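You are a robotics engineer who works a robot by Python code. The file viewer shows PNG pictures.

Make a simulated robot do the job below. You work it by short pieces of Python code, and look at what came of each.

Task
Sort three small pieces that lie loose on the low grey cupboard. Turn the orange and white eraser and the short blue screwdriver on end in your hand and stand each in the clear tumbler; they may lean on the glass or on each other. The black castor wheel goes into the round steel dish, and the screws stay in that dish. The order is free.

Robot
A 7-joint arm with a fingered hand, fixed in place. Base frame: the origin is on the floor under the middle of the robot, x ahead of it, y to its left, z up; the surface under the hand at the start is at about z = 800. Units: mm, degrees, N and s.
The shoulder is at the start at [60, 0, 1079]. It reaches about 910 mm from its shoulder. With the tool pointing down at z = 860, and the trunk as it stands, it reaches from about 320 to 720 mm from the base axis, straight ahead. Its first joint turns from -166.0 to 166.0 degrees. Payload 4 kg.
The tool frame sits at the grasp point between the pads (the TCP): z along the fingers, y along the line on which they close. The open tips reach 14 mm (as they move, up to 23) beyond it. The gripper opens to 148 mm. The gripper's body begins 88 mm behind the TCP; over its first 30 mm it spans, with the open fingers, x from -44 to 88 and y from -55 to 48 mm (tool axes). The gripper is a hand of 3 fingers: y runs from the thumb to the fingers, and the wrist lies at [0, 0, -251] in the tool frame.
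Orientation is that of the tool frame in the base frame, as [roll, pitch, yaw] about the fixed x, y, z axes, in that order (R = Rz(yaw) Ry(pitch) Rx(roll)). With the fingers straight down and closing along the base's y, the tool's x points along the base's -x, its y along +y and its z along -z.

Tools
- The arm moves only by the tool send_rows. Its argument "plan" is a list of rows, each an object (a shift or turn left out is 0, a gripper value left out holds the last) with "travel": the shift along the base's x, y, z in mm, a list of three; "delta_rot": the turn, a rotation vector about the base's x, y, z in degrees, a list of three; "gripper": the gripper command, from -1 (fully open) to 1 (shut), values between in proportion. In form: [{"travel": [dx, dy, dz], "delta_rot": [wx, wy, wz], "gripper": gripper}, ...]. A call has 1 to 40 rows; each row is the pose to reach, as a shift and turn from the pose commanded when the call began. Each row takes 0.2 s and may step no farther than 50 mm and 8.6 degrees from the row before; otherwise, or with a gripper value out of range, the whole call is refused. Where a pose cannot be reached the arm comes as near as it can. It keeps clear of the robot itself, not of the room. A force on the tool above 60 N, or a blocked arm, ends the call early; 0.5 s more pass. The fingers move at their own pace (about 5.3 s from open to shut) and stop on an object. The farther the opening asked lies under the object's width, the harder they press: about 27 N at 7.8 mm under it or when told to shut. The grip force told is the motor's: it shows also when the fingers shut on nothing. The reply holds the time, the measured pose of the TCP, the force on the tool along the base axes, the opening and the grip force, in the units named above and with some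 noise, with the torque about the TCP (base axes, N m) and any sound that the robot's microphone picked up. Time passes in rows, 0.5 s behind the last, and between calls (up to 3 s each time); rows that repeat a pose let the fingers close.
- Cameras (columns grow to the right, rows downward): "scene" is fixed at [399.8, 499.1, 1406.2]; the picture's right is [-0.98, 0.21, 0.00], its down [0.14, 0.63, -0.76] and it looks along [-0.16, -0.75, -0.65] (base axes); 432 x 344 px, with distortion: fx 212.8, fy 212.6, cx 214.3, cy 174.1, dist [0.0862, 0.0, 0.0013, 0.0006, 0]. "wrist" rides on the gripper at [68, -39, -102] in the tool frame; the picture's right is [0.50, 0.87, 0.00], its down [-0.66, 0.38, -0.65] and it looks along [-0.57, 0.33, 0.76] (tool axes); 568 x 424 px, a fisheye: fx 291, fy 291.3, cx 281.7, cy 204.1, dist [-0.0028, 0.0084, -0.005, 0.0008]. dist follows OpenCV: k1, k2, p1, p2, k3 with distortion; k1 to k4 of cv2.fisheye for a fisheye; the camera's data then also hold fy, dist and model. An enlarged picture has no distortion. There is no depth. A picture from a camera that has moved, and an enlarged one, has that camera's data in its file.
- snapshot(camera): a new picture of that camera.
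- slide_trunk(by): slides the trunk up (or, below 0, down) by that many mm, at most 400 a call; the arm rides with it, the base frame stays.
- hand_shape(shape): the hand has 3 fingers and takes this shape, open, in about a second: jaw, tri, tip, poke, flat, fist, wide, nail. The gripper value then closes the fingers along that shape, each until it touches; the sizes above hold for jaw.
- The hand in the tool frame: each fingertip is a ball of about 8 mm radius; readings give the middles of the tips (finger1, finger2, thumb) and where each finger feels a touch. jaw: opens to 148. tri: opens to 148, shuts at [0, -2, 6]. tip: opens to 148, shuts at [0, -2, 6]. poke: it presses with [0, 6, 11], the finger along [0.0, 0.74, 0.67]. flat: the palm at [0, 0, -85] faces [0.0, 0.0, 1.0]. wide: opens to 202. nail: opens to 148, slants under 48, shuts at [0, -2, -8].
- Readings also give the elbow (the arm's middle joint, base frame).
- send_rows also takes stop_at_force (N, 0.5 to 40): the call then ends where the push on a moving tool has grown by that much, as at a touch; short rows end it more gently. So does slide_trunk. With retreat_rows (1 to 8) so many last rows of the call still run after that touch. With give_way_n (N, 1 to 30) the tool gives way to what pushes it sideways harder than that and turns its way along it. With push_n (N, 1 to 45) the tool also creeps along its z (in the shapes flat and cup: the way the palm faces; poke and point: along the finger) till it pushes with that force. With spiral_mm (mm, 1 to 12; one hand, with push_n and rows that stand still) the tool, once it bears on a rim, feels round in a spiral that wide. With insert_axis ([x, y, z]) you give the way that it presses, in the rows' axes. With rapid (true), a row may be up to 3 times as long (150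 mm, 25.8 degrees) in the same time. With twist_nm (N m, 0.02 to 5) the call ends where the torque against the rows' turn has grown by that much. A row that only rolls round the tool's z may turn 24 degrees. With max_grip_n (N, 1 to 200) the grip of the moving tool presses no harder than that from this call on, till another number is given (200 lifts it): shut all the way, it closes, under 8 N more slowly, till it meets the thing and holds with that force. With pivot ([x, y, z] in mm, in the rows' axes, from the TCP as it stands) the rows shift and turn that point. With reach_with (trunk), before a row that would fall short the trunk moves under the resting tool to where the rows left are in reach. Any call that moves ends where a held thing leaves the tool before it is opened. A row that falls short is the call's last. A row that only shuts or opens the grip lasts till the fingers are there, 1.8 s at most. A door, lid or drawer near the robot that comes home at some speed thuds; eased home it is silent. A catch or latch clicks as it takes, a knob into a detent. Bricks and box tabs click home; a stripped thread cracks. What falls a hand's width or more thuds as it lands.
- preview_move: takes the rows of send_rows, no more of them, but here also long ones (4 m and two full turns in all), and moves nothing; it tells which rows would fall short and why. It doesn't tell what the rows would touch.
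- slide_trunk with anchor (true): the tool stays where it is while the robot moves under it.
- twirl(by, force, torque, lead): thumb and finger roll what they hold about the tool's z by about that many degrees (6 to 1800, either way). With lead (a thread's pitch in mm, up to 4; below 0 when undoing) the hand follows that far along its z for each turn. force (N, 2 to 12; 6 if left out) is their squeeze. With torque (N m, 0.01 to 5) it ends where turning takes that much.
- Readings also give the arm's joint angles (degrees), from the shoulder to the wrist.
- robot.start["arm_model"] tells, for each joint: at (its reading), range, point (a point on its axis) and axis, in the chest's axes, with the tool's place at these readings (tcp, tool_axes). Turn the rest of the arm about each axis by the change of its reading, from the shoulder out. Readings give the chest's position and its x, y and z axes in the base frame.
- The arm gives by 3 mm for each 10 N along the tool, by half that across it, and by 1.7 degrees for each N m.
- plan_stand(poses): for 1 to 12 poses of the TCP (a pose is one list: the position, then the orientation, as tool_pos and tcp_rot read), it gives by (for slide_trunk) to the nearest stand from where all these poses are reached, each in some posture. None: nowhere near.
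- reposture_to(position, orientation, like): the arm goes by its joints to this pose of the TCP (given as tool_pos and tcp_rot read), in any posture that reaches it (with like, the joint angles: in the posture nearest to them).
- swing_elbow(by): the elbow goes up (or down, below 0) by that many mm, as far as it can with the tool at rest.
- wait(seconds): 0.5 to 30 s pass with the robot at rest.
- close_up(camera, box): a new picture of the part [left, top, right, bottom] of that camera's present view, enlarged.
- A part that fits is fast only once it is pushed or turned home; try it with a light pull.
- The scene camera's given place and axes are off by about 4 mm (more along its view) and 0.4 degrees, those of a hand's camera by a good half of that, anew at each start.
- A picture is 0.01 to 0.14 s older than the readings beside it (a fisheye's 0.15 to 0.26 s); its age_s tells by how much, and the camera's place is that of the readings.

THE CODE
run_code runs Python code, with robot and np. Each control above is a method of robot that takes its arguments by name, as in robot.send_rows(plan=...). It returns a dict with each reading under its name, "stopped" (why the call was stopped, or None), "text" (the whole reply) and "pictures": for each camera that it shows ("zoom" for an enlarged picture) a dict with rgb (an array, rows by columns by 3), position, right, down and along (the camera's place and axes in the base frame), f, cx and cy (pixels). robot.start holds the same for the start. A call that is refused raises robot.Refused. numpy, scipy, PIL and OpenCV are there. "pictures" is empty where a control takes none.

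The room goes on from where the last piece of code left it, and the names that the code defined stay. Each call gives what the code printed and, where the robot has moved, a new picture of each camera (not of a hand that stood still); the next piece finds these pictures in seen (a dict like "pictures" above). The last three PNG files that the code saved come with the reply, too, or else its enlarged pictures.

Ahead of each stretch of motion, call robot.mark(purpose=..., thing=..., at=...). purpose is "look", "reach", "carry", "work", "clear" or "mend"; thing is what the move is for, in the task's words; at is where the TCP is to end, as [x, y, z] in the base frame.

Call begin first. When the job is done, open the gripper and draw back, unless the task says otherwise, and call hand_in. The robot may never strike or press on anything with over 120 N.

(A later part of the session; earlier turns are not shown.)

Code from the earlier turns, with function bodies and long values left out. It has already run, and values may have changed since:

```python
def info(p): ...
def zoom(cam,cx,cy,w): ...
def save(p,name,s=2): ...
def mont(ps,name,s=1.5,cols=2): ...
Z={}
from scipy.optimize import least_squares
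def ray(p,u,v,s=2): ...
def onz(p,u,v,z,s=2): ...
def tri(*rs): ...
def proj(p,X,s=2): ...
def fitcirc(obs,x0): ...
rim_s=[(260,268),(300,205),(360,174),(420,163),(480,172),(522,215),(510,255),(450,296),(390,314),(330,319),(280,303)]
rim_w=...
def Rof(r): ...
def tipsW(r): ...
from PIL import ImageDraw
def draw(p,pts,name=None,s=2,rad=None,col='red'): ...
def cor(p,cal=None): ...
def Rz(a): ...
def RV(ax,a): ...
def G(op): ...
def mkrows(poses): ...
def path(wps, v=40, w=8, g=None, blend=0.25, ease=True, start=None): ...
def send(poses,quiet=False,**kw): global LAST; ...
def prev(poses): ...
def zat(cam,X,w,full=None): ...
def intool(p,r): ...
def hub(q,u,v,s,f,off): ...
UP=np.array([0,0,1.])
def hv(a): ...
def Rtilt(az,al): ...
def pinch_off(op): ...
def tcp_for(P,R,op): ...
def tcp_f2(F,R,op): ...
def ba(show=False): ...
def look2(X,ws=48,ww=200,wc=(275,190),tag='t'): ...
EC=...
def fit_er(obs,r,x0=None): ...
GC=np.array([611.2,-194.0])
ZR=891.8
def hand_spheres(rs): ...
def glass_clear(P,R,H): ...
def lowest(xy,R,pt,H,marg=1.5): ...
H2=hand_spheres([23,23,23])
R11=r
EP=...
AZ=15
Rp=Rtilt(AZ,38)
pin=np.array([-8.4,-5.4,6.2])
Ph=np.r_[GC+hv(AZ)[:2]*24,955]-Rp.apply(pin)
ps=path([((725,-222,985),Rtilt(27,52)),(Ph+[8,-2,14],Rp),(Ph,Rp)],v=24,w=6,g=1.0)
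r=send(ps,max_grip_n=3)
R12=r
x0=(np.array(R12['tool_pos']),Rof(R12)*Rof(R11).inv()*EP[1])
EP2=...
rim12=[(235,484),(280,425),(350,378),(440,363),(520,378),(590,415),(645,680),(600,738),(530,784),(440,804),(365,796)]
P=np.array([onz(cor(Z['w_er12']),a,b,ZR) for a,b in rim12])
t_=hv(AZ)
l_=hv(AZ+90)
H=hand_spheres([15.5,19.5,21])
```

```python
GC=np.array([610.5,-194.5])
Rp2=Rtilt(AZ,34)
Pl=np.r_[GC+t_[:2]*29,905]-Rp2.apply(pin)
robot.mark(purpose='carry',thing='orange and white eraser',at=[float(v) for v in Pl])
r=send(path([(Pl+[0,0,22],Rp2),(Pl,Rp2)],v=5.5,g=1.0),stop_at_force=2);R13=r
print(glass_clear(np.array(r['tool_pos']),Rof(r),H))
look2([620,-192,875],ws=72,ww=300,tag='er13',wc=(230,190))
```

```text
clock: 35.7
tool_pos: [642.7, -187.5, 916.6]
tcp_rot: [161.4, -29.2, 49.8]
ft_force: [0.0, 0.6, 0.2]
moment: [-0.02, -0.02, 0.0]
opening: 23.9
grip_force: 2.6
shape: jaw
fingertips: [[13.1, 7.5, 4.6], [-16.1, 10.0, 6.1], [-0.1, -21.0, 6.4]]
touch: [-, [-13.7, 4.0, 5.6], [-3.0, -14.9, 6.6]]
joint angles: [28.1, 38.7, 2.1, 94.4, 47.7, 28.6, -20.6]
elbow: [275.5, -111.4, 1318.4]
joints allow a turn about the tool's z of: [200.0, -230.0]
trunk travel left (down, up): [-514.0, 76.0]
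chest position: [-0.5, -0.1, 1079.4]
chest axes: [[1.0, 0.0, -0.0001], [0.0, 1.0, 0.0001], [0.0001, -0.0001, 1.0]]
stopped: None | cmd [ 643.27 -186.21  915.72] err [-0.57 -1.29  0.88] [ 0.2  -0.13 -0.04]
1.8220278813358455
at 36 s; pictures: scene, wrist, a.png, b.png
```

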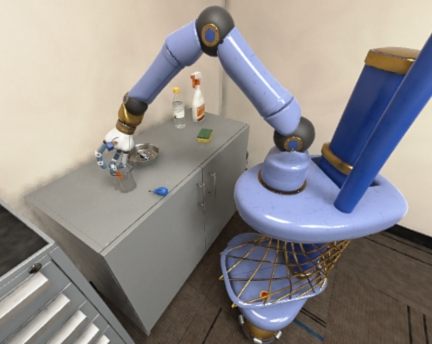

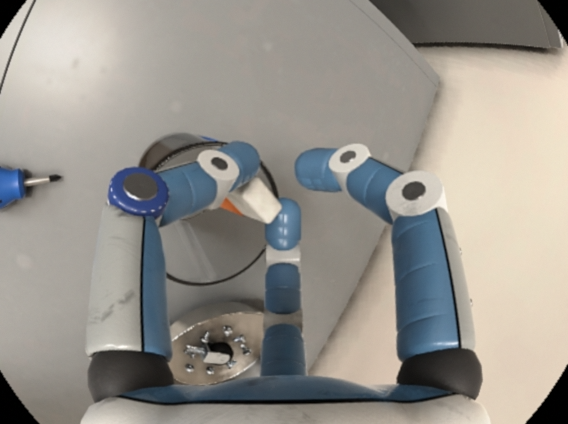

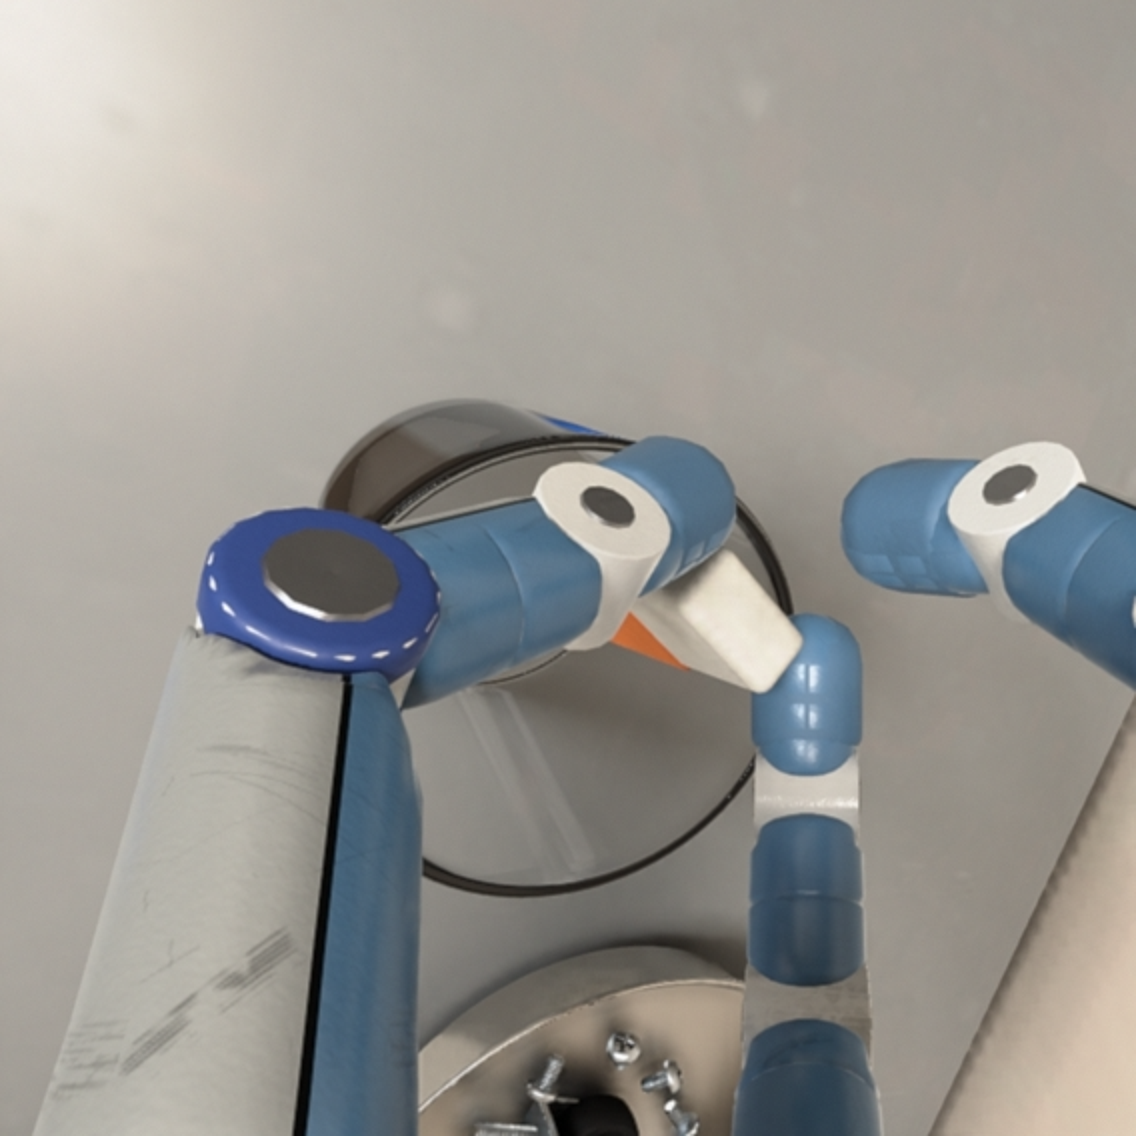

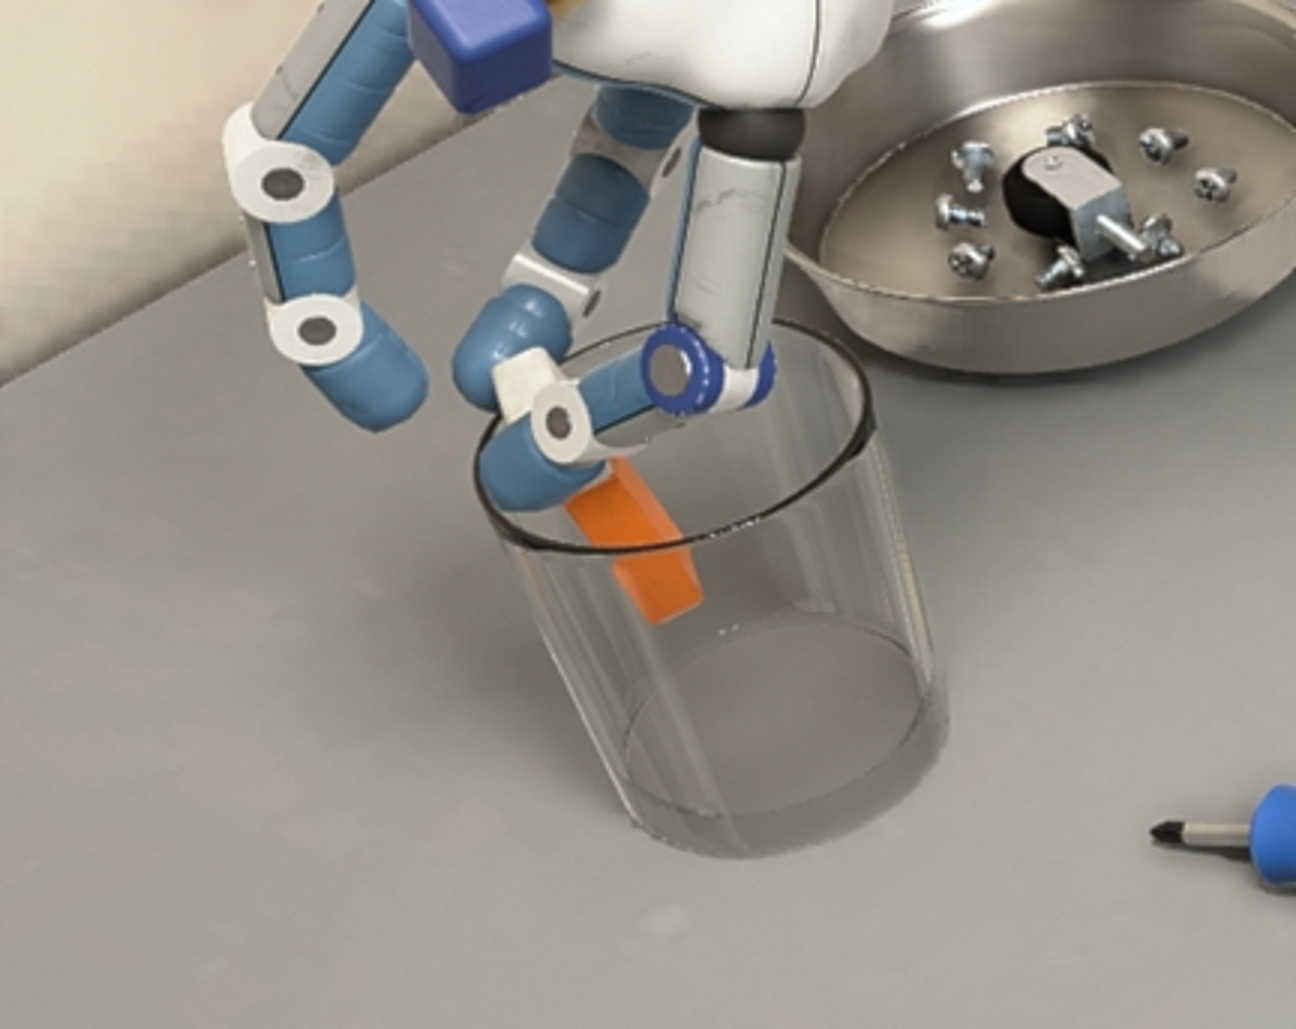

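```python
x0=(np.array(R13['tool_pos']),Rof(R13)*Rof(R12).inv()*EP2[1])
EP3=fit_er([('w_er13',2,dict(wrb=(688,669),el=(728,548),er=(803,643),erb=(763,692))),('s_er13',3,dict(wl=(563,504),ol=(653,626),wlb=(618,480),olb=(704,600),er=(494,366),erb=(542,347)))],R13,x0)
rim13=[(392,512),(450,466),(540,440),(620,444),(760,535),(785,600),(750,768),(690,838),(610,880),(530,891),(430,870)]
P=np.array([onz(cor(Z['w_er13']),a,b,ZR) for a,b in rim13]);print(least_squares(lambda q:np.hypot(P[:,0]-q[0],P[:,1]-q[1])-q[2],[600,-200,40]).x)
for s_ in (0,60.3):
    X=EP3[0]+EP3[1].apply([s_,0,0])-np.r_[GC,0];print(X@t_,X@l_,X[2])
```

```text
cost 20.2 white end [ 633.31 -183.82  918.8 ] axis [-0.2  -0.05 -0.98] tilt from vertical 11.7 lowest 858.6 sceneoff [-1.95  4.35 -0.6 ]
in tool: P [-1.76 -7.93 -6.37] axis [-0.62 -0.35  0.7 ] beta -45.9 side 0.3
 touch in eraser [ 11.56 -16.37   5.16]
 touch in eraser [12.27  5.33  6.26]
[ 611.81 -193.45   38.43]
24.80086828220439 4.41636080027105 918.803420346164
12.575433809070418 4.274588639210765 859.7559085222314
at 36 s; pictures: none, as the robot has not moved
```

```python
Rp3=Rtilt(AZ,30.5)
Pl3=np.r_[GC+t_[:2]*32,904.5]-Rp3.apply(pin)
robot.mark(purpose='clear',thing='orange and white eraser',at=[float(v) for v in Pl3+[0,0,45]])
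ps=[((Pl+Pl3)/2,Rtilt(AZ,32.2),1.0),(Pl3,Rp3,1.0),(Pl3,Rp3,G(34))]+[(Pl3+[0,0,dz],Rp3,G(o)) for dz,o in((6,34),(24,40),(45,46))]
r=send(ps);R14=r
look2([615,-192,860],ws=60,ww=300,tag='er14',wc=(230,190))
```

```text
clock: 38.2
tool_pos: [647.3, -183.4, 959.0]
tcp_rot: [163.8, -26.0, 48.8]
ft_force: [0.1, -0.3, 0.0]
moment: [0.02, -0.01, -0.02]
opening: 44.0
grip_force: 0.1
shape: jaw
fingertips: [[27.0, 15.9, 6.2], [-26.8, 15.3, 6.1], [0.3, -31.2, 6.2]]
joint angles: [21.0, 35.8, -5.9, 89.3, 39.2, 37.1, -8.1]
elbow: [269.4, -84.2, 1328.4]
joints allow a turn about the tool's z of: [190.0, -230.0]
trunk travel left (down, up): [-514.0, 76.0]
chest position: [-0.4, 0.0, 1079.4]
chest axes: [[1.0, 0.0, -0.0002], [0.0, 1.0, 0.0], [0.0002, 0.0, 1.0]]
stopped: None | cmd [ 646.8  -185.27  959.9 ] err [ 0.5   1.87 -0.9 ] [0.07 0.19 0.07]
at 38 s; pictures: scene, wrist, a.png, b.png
```

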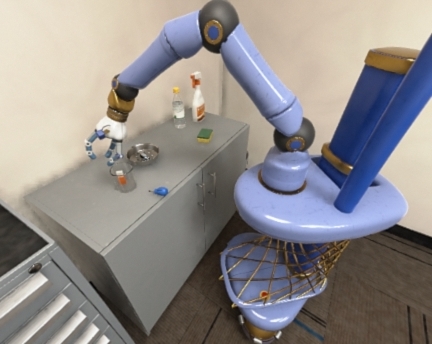

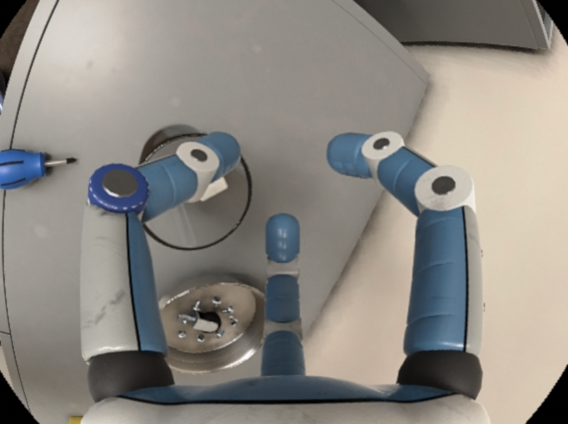

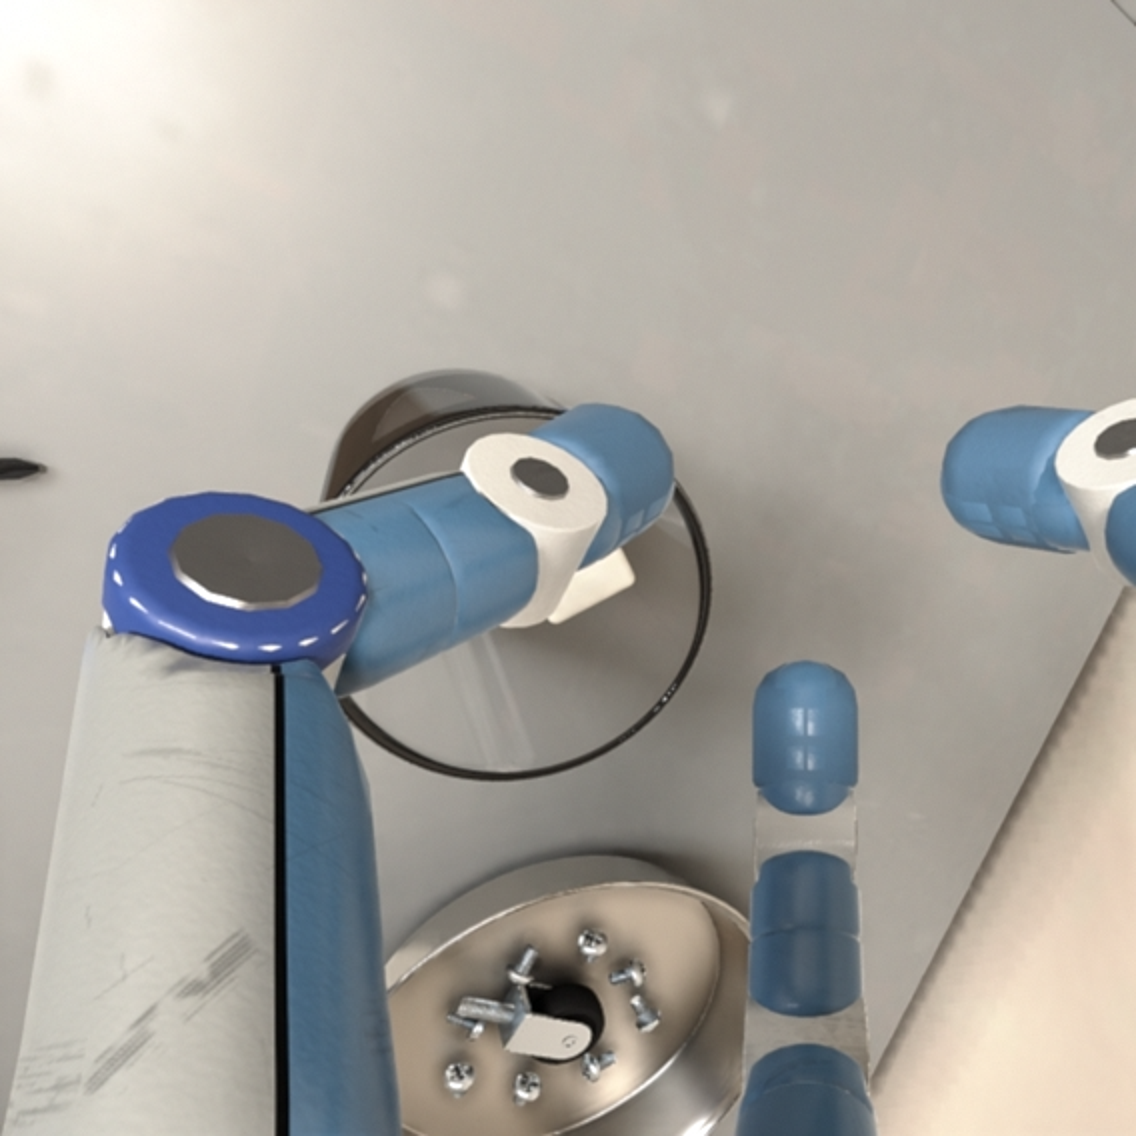

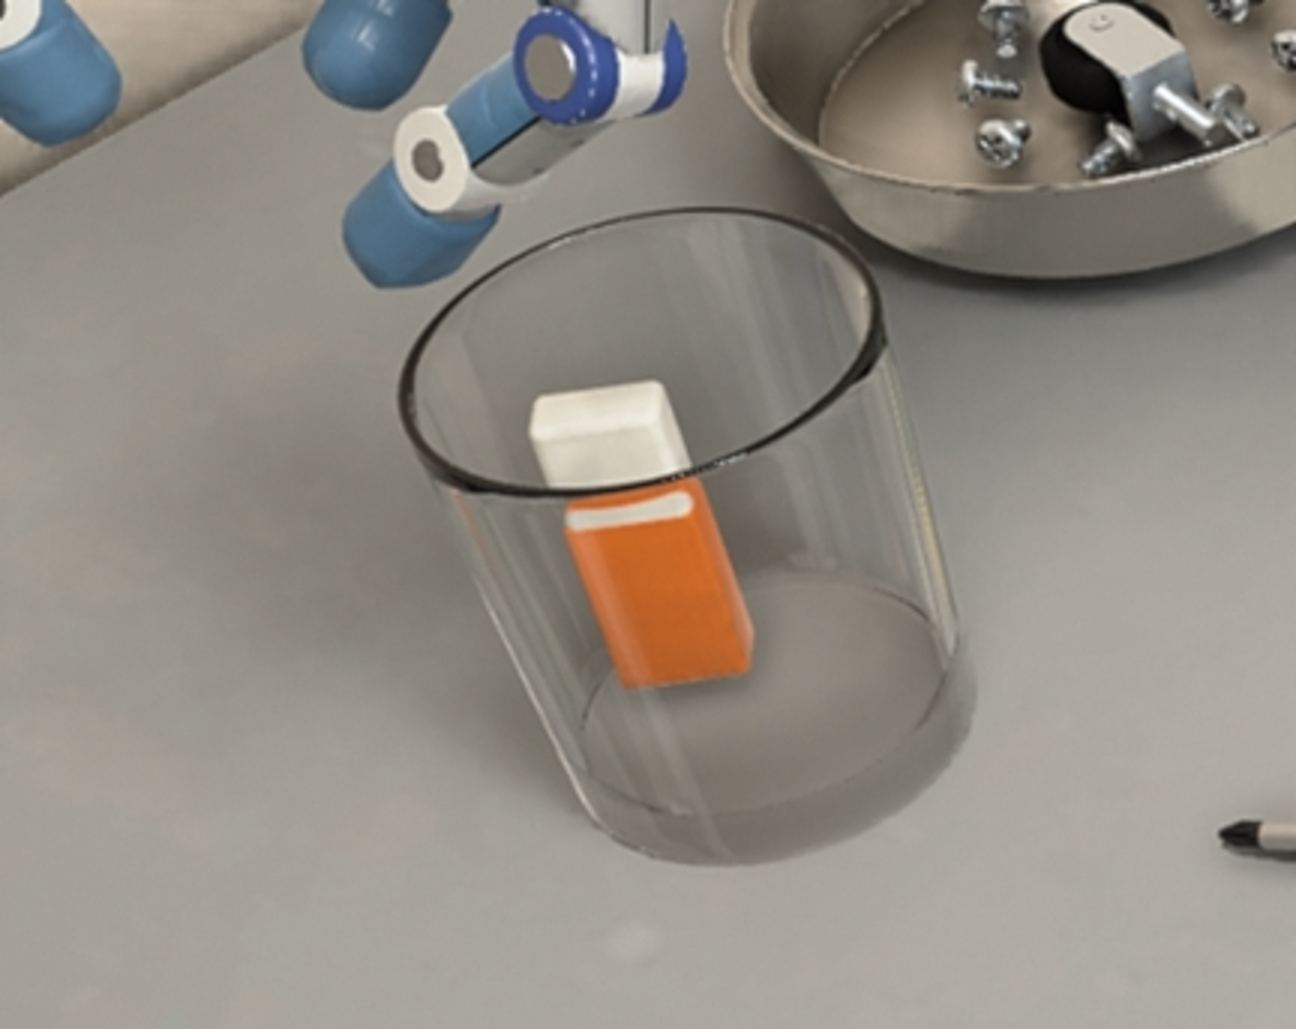

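```python
s_=cor(Z['s_er14']);w_=cor(Z['w_er14'])
top=[onz(s_,*a,870.5,3) for a in((535,397),(660,381),(660,420),(530,437))]
print([ (x[:2]-GC) for x in top])
print(tri(ray(s_,535,397,3),ray(w_,636,579)),tri(ray(s_,660,381,3),ray(w_,553,624)))
print('bottom',[onz(s_,*a,811.5,3)[:2]-GC for a in((623,688),(748,673),(754,635))])
Z['w_sd3']=zoom('wrist',48,168,96);Z['w_sd3']['cam']='wrist';save(Z['w_sd3'],'c.png')
print(tri(ray(cor(Z['s_sd']),277,352),ray(cor(Z['w_sd']),302,819),ray(cor(Z['w_sd2']),857,562)))
tipP=np.array([530.3,-147.2,801.3]);butt=np.array([459.6,-113.6,817.7]);ax=tipP-butt;print(np.linalg.norm(ax));ax/=np.linalg.norm(ax)
def prof(p,pts,s=2):
    for a,b in pts:
        o,d=ray(p,a,b,s);nn=np.cross(ax,d);nn/=np.linalg.norm(nn)
        x=np.linalg.solve(np.stack([ax,nn,-d],1),o-butt);print((a,b),x[:2])
prof(cor(Z['w_sd']),[(762,363),(870,570),(675,371),(836,642),(590,432),(757,699),(520,518),(670,728),(484,579),(578,744),(444,602),(545,770),(443,694),(470,735)])
```

```text
[array([ 26.77, -17.14]), array([  5.55, -17.25]), array([ 4.34, -5.9 ]), array([26.19, -5.73])]
(array([ 636.31, -209.33,  872.29]), [0.2, 0.2]) (array([ 615.02, -210.12,  871.98]), [0.5, 0.5])
bottom [array([26.21, -4.15]), array([ 4.13, -3.64]), array([  4.04, -14.22])]
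(array([ 529.53, -147.9 ,  802.52]), [1.2, 1.0, 2.0])
79.97755935260837
(762, 363) [ -0.42 -11.95]
(870, 570) [-0.23 12.08]
(675, 371) [  8.73 -16.4 ]
(836, 642) [ 7.25 16.59]
(590, 432) [ 21.05 -16.42]
(757, 699) [19.08 17.2 ]
(520, 518) [ 33.88 -13.38]
(670, 728) [30.56 14.69]
(484, 579) [ 41.83 -10.29]
(578, 744) [42.11 10.59]
(444, 602) [ 47.82 -10.75]
(545, 770) [47.64 11.01]
(443, 694) [54.34 -2.49]
(470, 735) [54.06  3.02]
at 38 s; pictures: c.png
```

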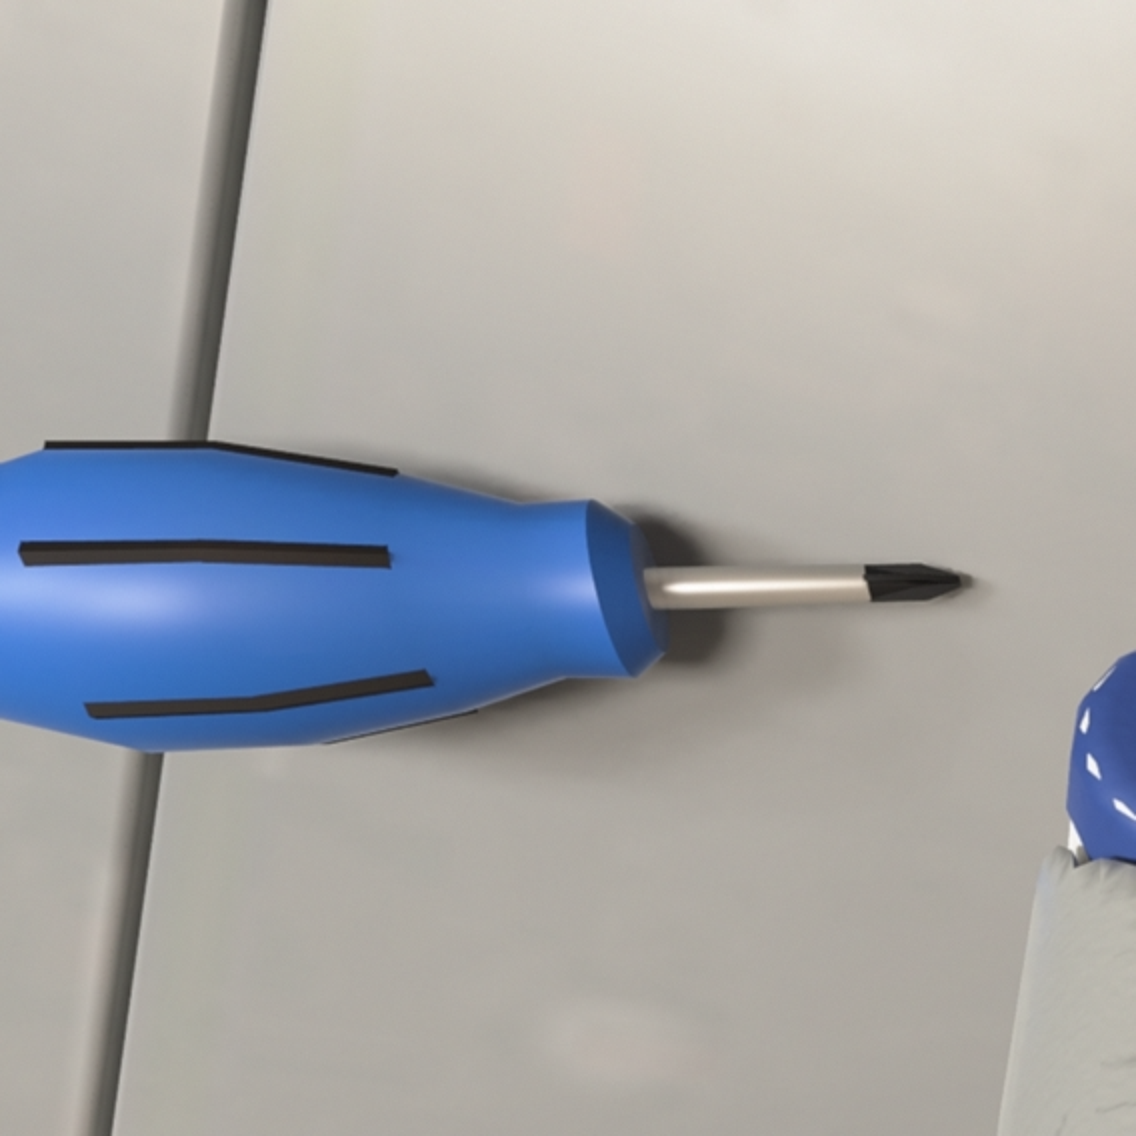

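```python
AS=-25.4
Rs=Rtilt(AS,35)
Pc=butt+11*ax
Ps=tcp_for(Pc,Rs,37);print(Pc,Ps)
ps=path([((540,-150,965),Rtilt(-10,33)),(Ps+[0,0,45],Rs)],v=28,w=7,g=G(54))
print(len(ps),min(glass_clear(p,R,hand_spheres([35,35,35])) for p,R,_ in ps))
r=robot.preview_move(plan=mkrows(ps+[(Ps,Rs,None)]));print(r['text'])
```

```text
[ 469.32 -118.22  815.44] [ 476.02 -121.4   827.96]
10 41.025790011801604
every row is in reach
fingertips at the last pose, as now bent (base frame): [[502.0, -134.0, 841.0], [456.0, -141.0, 814.0], [479.0, -93.0, 814.0]]
at 38 s; pictures: scene, wrist
```

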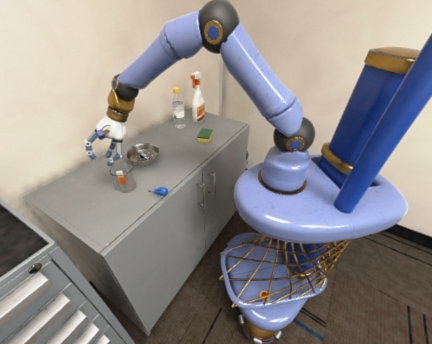

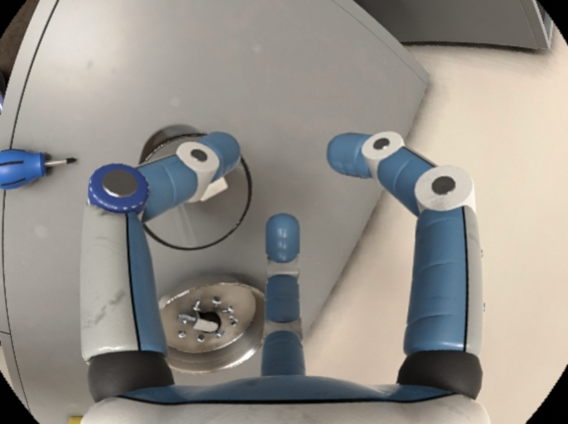

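```python
robot.mark(purpose='reach',thing='short blue screwdriver',at=[float(v) for v in Ps])
r=send(ps);R15=r
wv=proj(robot.snapshot(camera='wrist')['pictures']['wrist'],butt+35*ax,1)[0]
look2([485,-125,835],ws=64,ww=230,tag='sd15',wc=wv)
```

```text
clock: 40.6
tool_pos: [476.8, -121.4, 871.5]
tcp_rot: [160.6, -29.9, 9.9]
ft_force: [0.1, 0.4, 0.1]
moment: [-0.01, -0.03, -0.01]
opening: 52.3
grip_force: 0.0
shape: jaw
fingertips: [[30.1, 17.9, 6.3], [-30.9, 15.7, 5.5], [0.0, -35.0, 6.5]]
joint angles: [42.4, 26.3, 33.4, 140.4, 46.7, -27.0, 19.3]
elbow: [205.8, -105.0, 1368.7]
joints allow a turn about the tool's z of: [220.0, -360.0]
trunk travel left (down, up): [-514.0, 76.0]
chest position: [-0.6, 0.0, 1079.3]
chest axes: [[1.0, 0.0, 0.0], [0.0, 1.0, 0.0], [0.0, 0.0, 1.0]]
stopped: None | cmd [ 476.02 -121.4   872.96] err [ 0.78  0.   -1.46] [-0.07 -0.13  0.07]
at 41 s; pictures: scene, wrist, a.png, b.png
```

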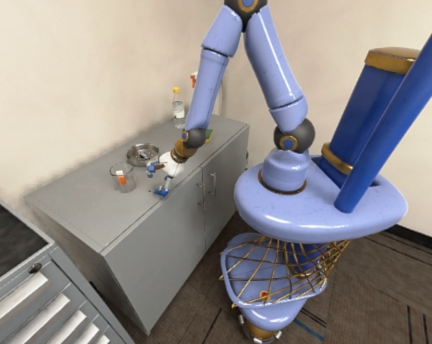

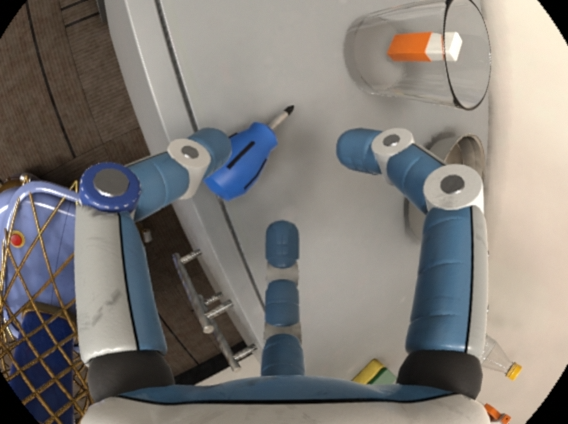

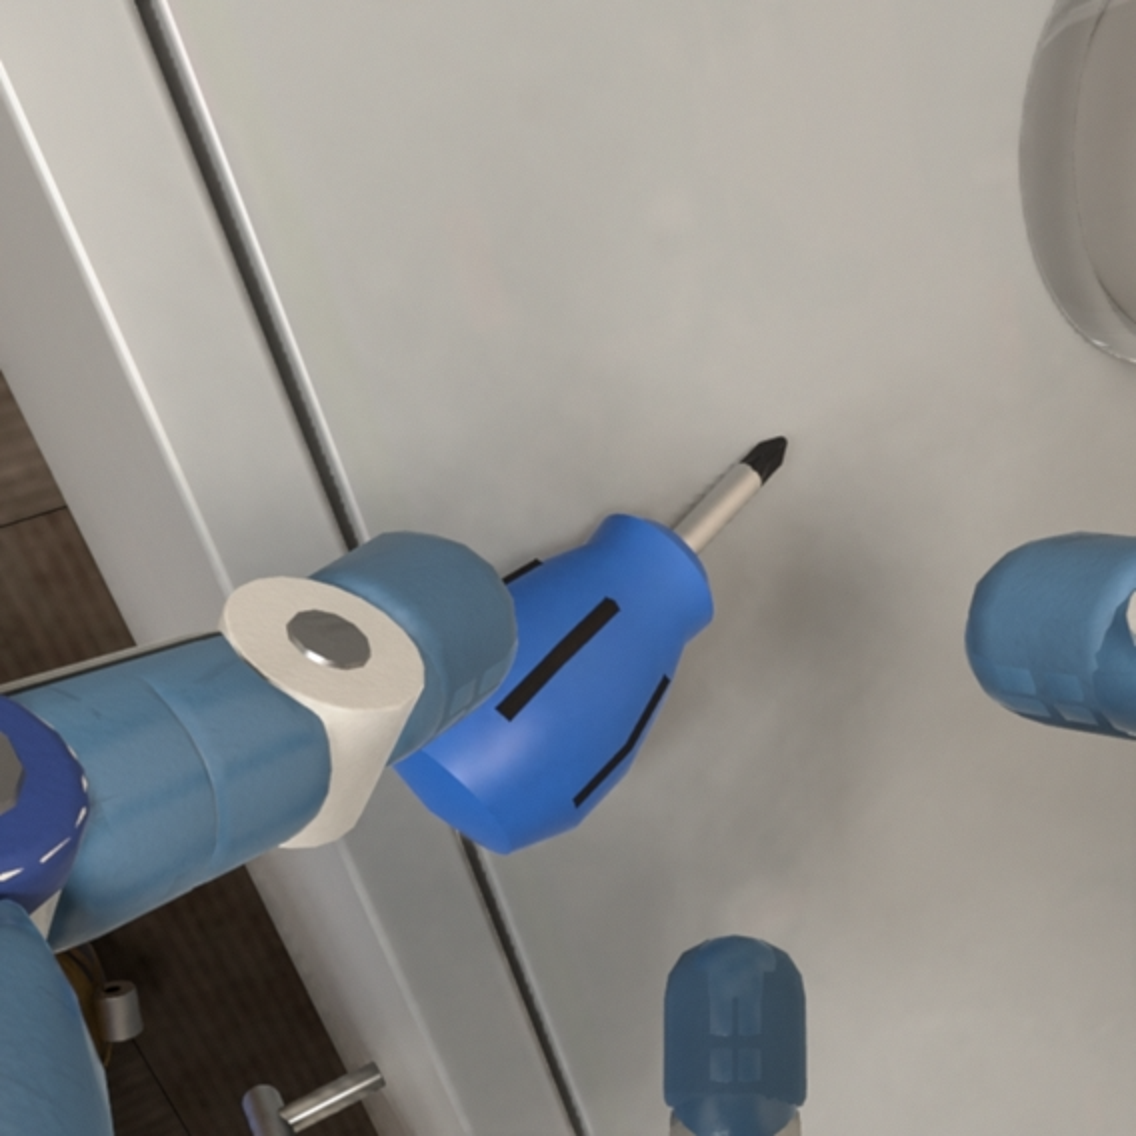

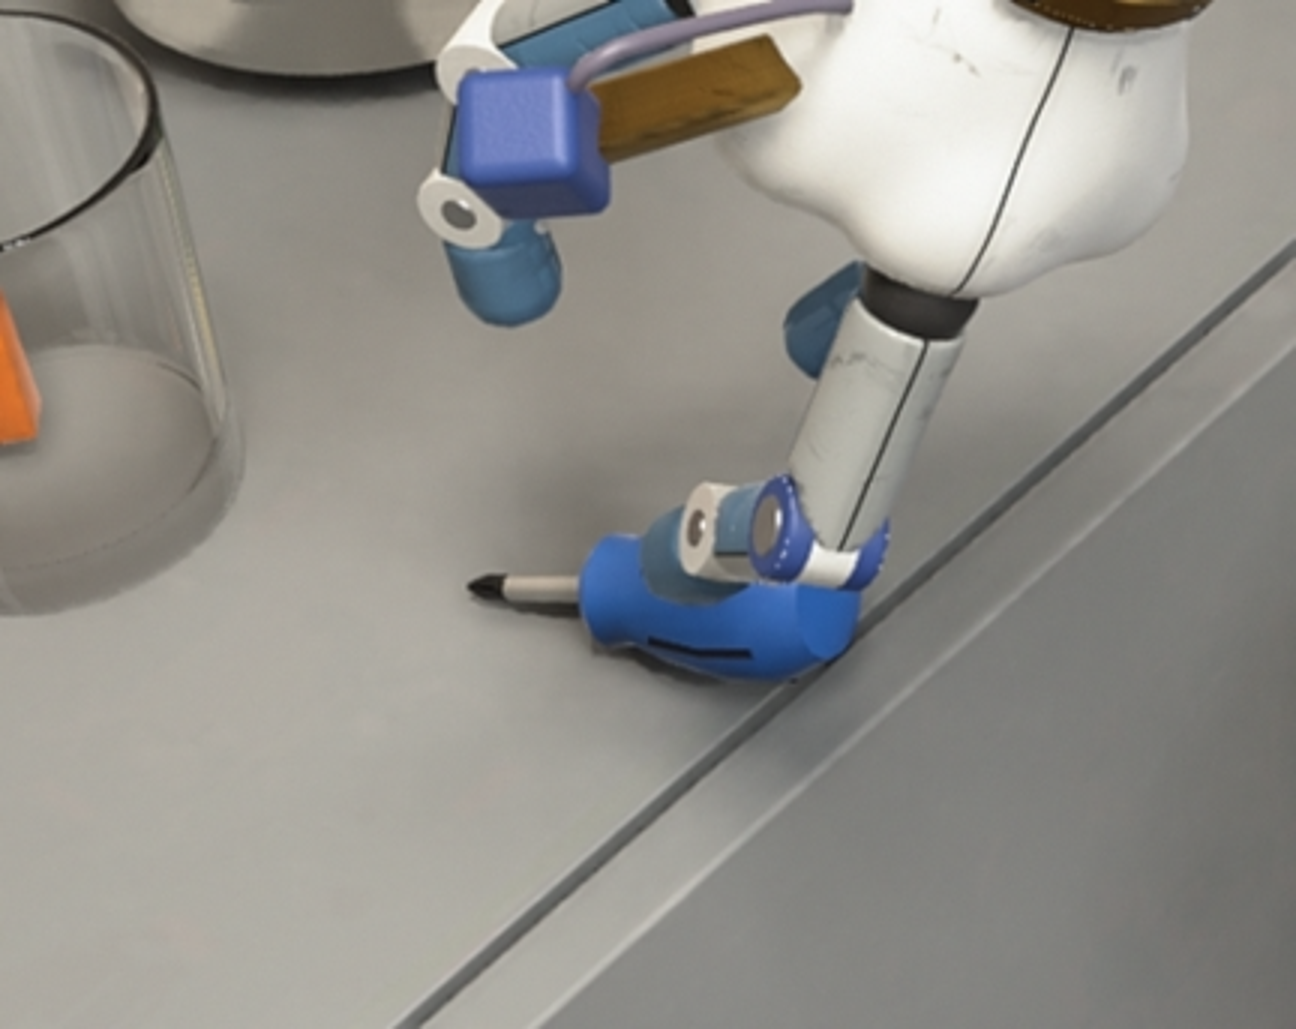

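```python
p=cor(Z['w_sd15'])
print(onz(p,783,438,801.3),onz(p,449,804,817.7))
prof(p,[(783,438),(503,853),(397,767),(578,826),(628,772),(686,642),(712,620),(613,514),(586,546)])
PROF=[(0,12),(8,16.4),(20,16.6),(32,14),(42,10.4),(48,10.9),(51,8),(51,2.6),(76,2.6),(80,0.7)]
def draw_sd(p,b,a,name,s=2):
    im=draw(p,[b],None,s);d=ImageDraw.Draw(im);x=np.cross(a,[0.1,0.2,1]);x/=np.linalg.norm(x);y=np.cross(a,x);t=np.linspace(0,2*np.pi,40)
    for s0,r0 in PROF:
        d.line([tuple(q) for q in proj(p,b+s0*a+r0*(np.outer(np.cos(t),x)+np.outer(np.sin(t),y)),s)],fill='yellow')
    im.save(name)
draw_sd(p,butt,ax,'a.png')
Z['w_gl15']=zoom('wrist',420,62,165);Z['w_gl15']['cam']='wrist';save(Z['w_gl15'],'b.png')
```

```text
[ 530.48 -147.69  801.3 ] [ 458.47 -114.71  817.7 ]
(783, 438) [80.29 -0.37]
(503, 853) [ -0.94 -11.3 ]
(397, 767) [-1.76  7.17]
(578, 826) [  9.05 -16.64]
(628, 772) [ 20.18 -16.91]
(686, 642) [ 42.14 -10.58]
(712, 620) [ 47.83 -11.28]
(613, 514) [48.8  10.18]
(586, 546) [41.92  9.74]
at 41 s; pictures: a.png, b.png
```

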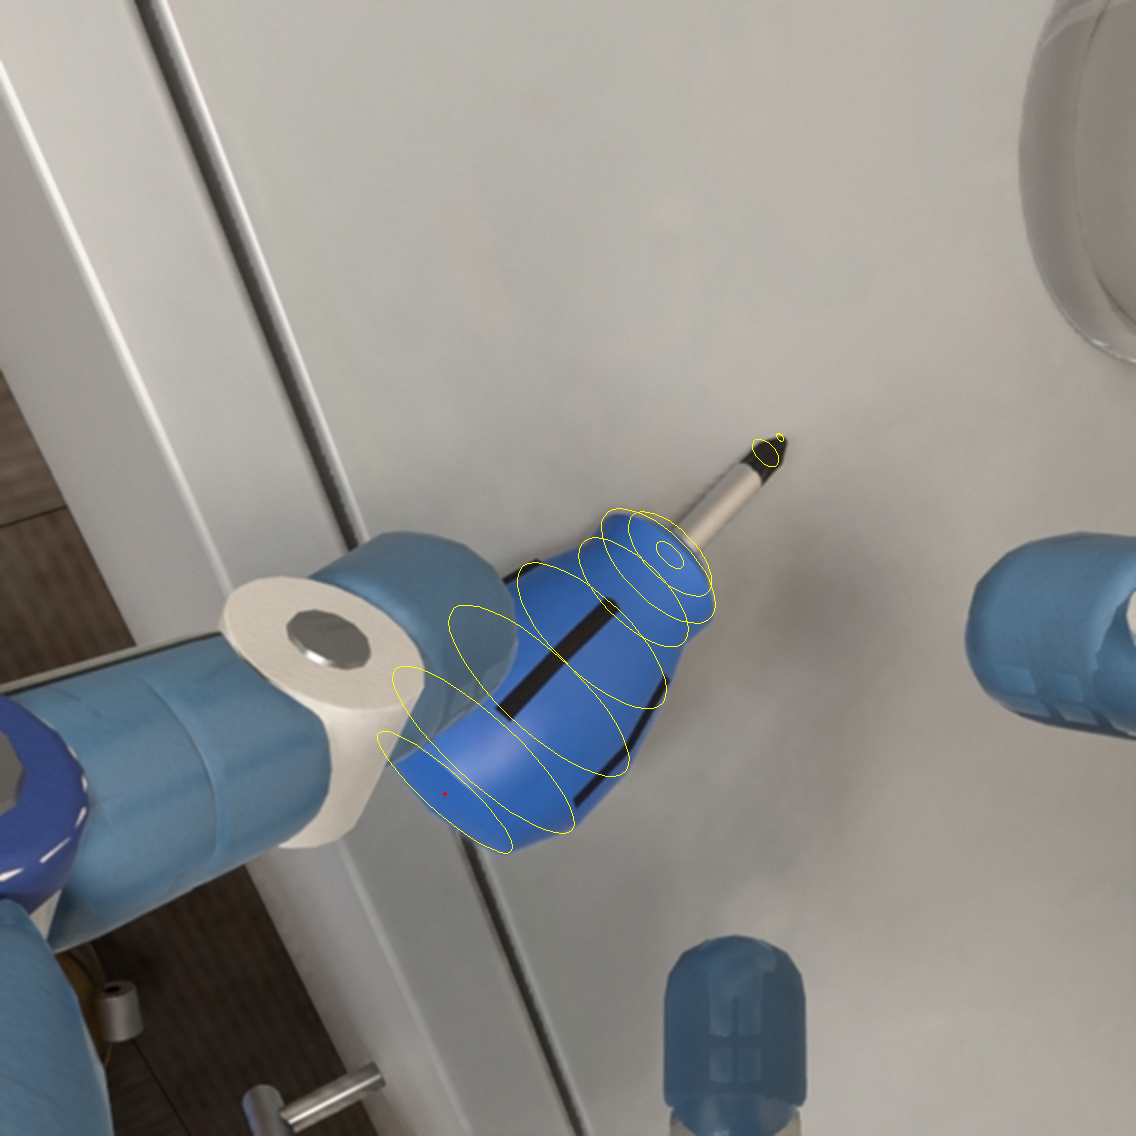

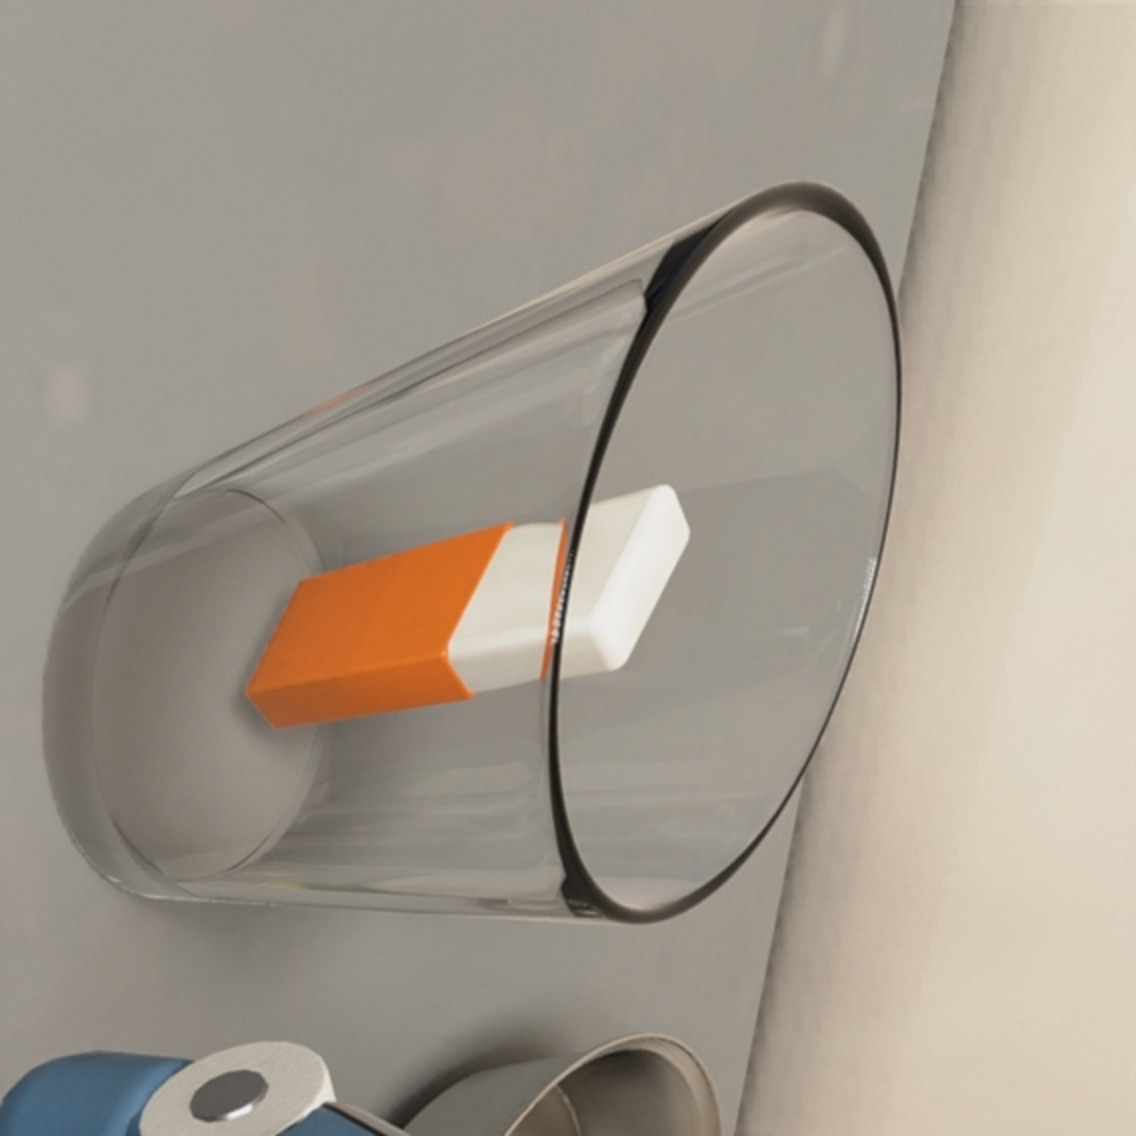

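```python
Pc=butt+11.5*ax+[0,-0.3,0]
Ps=tcp_for(Pc,Rs,37)+[-0.4,0,0.4]
robot.mark(purpose='reach',thing='short blue screwdriver',at=[float(v) for v in Ps])
r=send(path([(Ps,Rs)],v=14,g=G(48)),quiet=True)
err=np.array(r['tool_pos'])-tcp_for(Pc,Rs,37);print('pinch error',err)
if abs(err[2])<1.0 and np.linalg.norm(err)<2.2: ps=[(Ps,Rs,1.0)]
else: ps=[(Ps-err,Rs,G(44)),(Ps-err,Rs,1.0)]
r=send(ps,max_grip_n=2.5);R16=r
def sd_touch(r,b,a):
    for t in r.get('touch',[]):
        if t is not None:
            X=Rof(r).apply(t)+np.array(r['tool_pos'])-b;l=np.cross(UP,hv(AS));print('touch s,lat,up',X@a,X@l,X@np.cross(a,l))
sd_touch(r,butt,ax)
look2([490,-128,825],ws=64,ww=240,tag='sd16',wc=(285,175))
```

```text
stopped: None | cmd [ 476.06 -121.91  828.26] err [ 0.54 -0.09 -0.36] [-0.09 -0.03  0.07]
pinch error [ 0.14 -0.09  0.04]
clock: 43.8
tool_pos: [476.5, -121.9, 828.2]
tcp_rot: [160.6, -29.8, 9.9]
ft_force: [0.1, 0.6, -0.3]
mean force: [0.01, 0.02, 0.02]
moment: [0.0, 0.02, 0.03]
opening: 34.3
grip_force: 2.4
shape: jaw
fingertips: [[11.2, 7.6, 5.2], [-22.5, 12.9, 6.3], [-0.5, -28.3, 6.1]]
touch: [[7.3, 2.2, 9.3], [-19.1, 7.8, 5.4], [-2.3, -23.0, 5.6]]
joint angles: [42.4, 36.5, 33.0, 139.6, 39.1, -35.4, 23.7]
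elbow: [241.2, -139.2, 1331.0]
joints allow a turn about the tool's z of: [220.0, -360.0]
trunk travel left (down, up): [-514.0, 76.0]
chest position: [-0.5, 0.0, 1079.3]
chest axes: [[1.0, 0.0, 0.0], [0.0, 1.0, 0.0], [0.0, 0.0, 1.0]]
stopped: None | cmd [ 476.06 -121.91  828.26] err [ 0.44  0.01 -0.06] [-0.09 -0.03  0.07]
touch s,lat,up 28.132868723464494 1.5064582428420956 13.199468008209177
touch s,lat,up 11.600054297656898 -16.575912389002042 1.2400853191797112
touch s,lat,up 11.11868295591094 18.496157382633246 0.4343587349332978
at 44 s; pictures: scene, wrist, a.png, b.png
```

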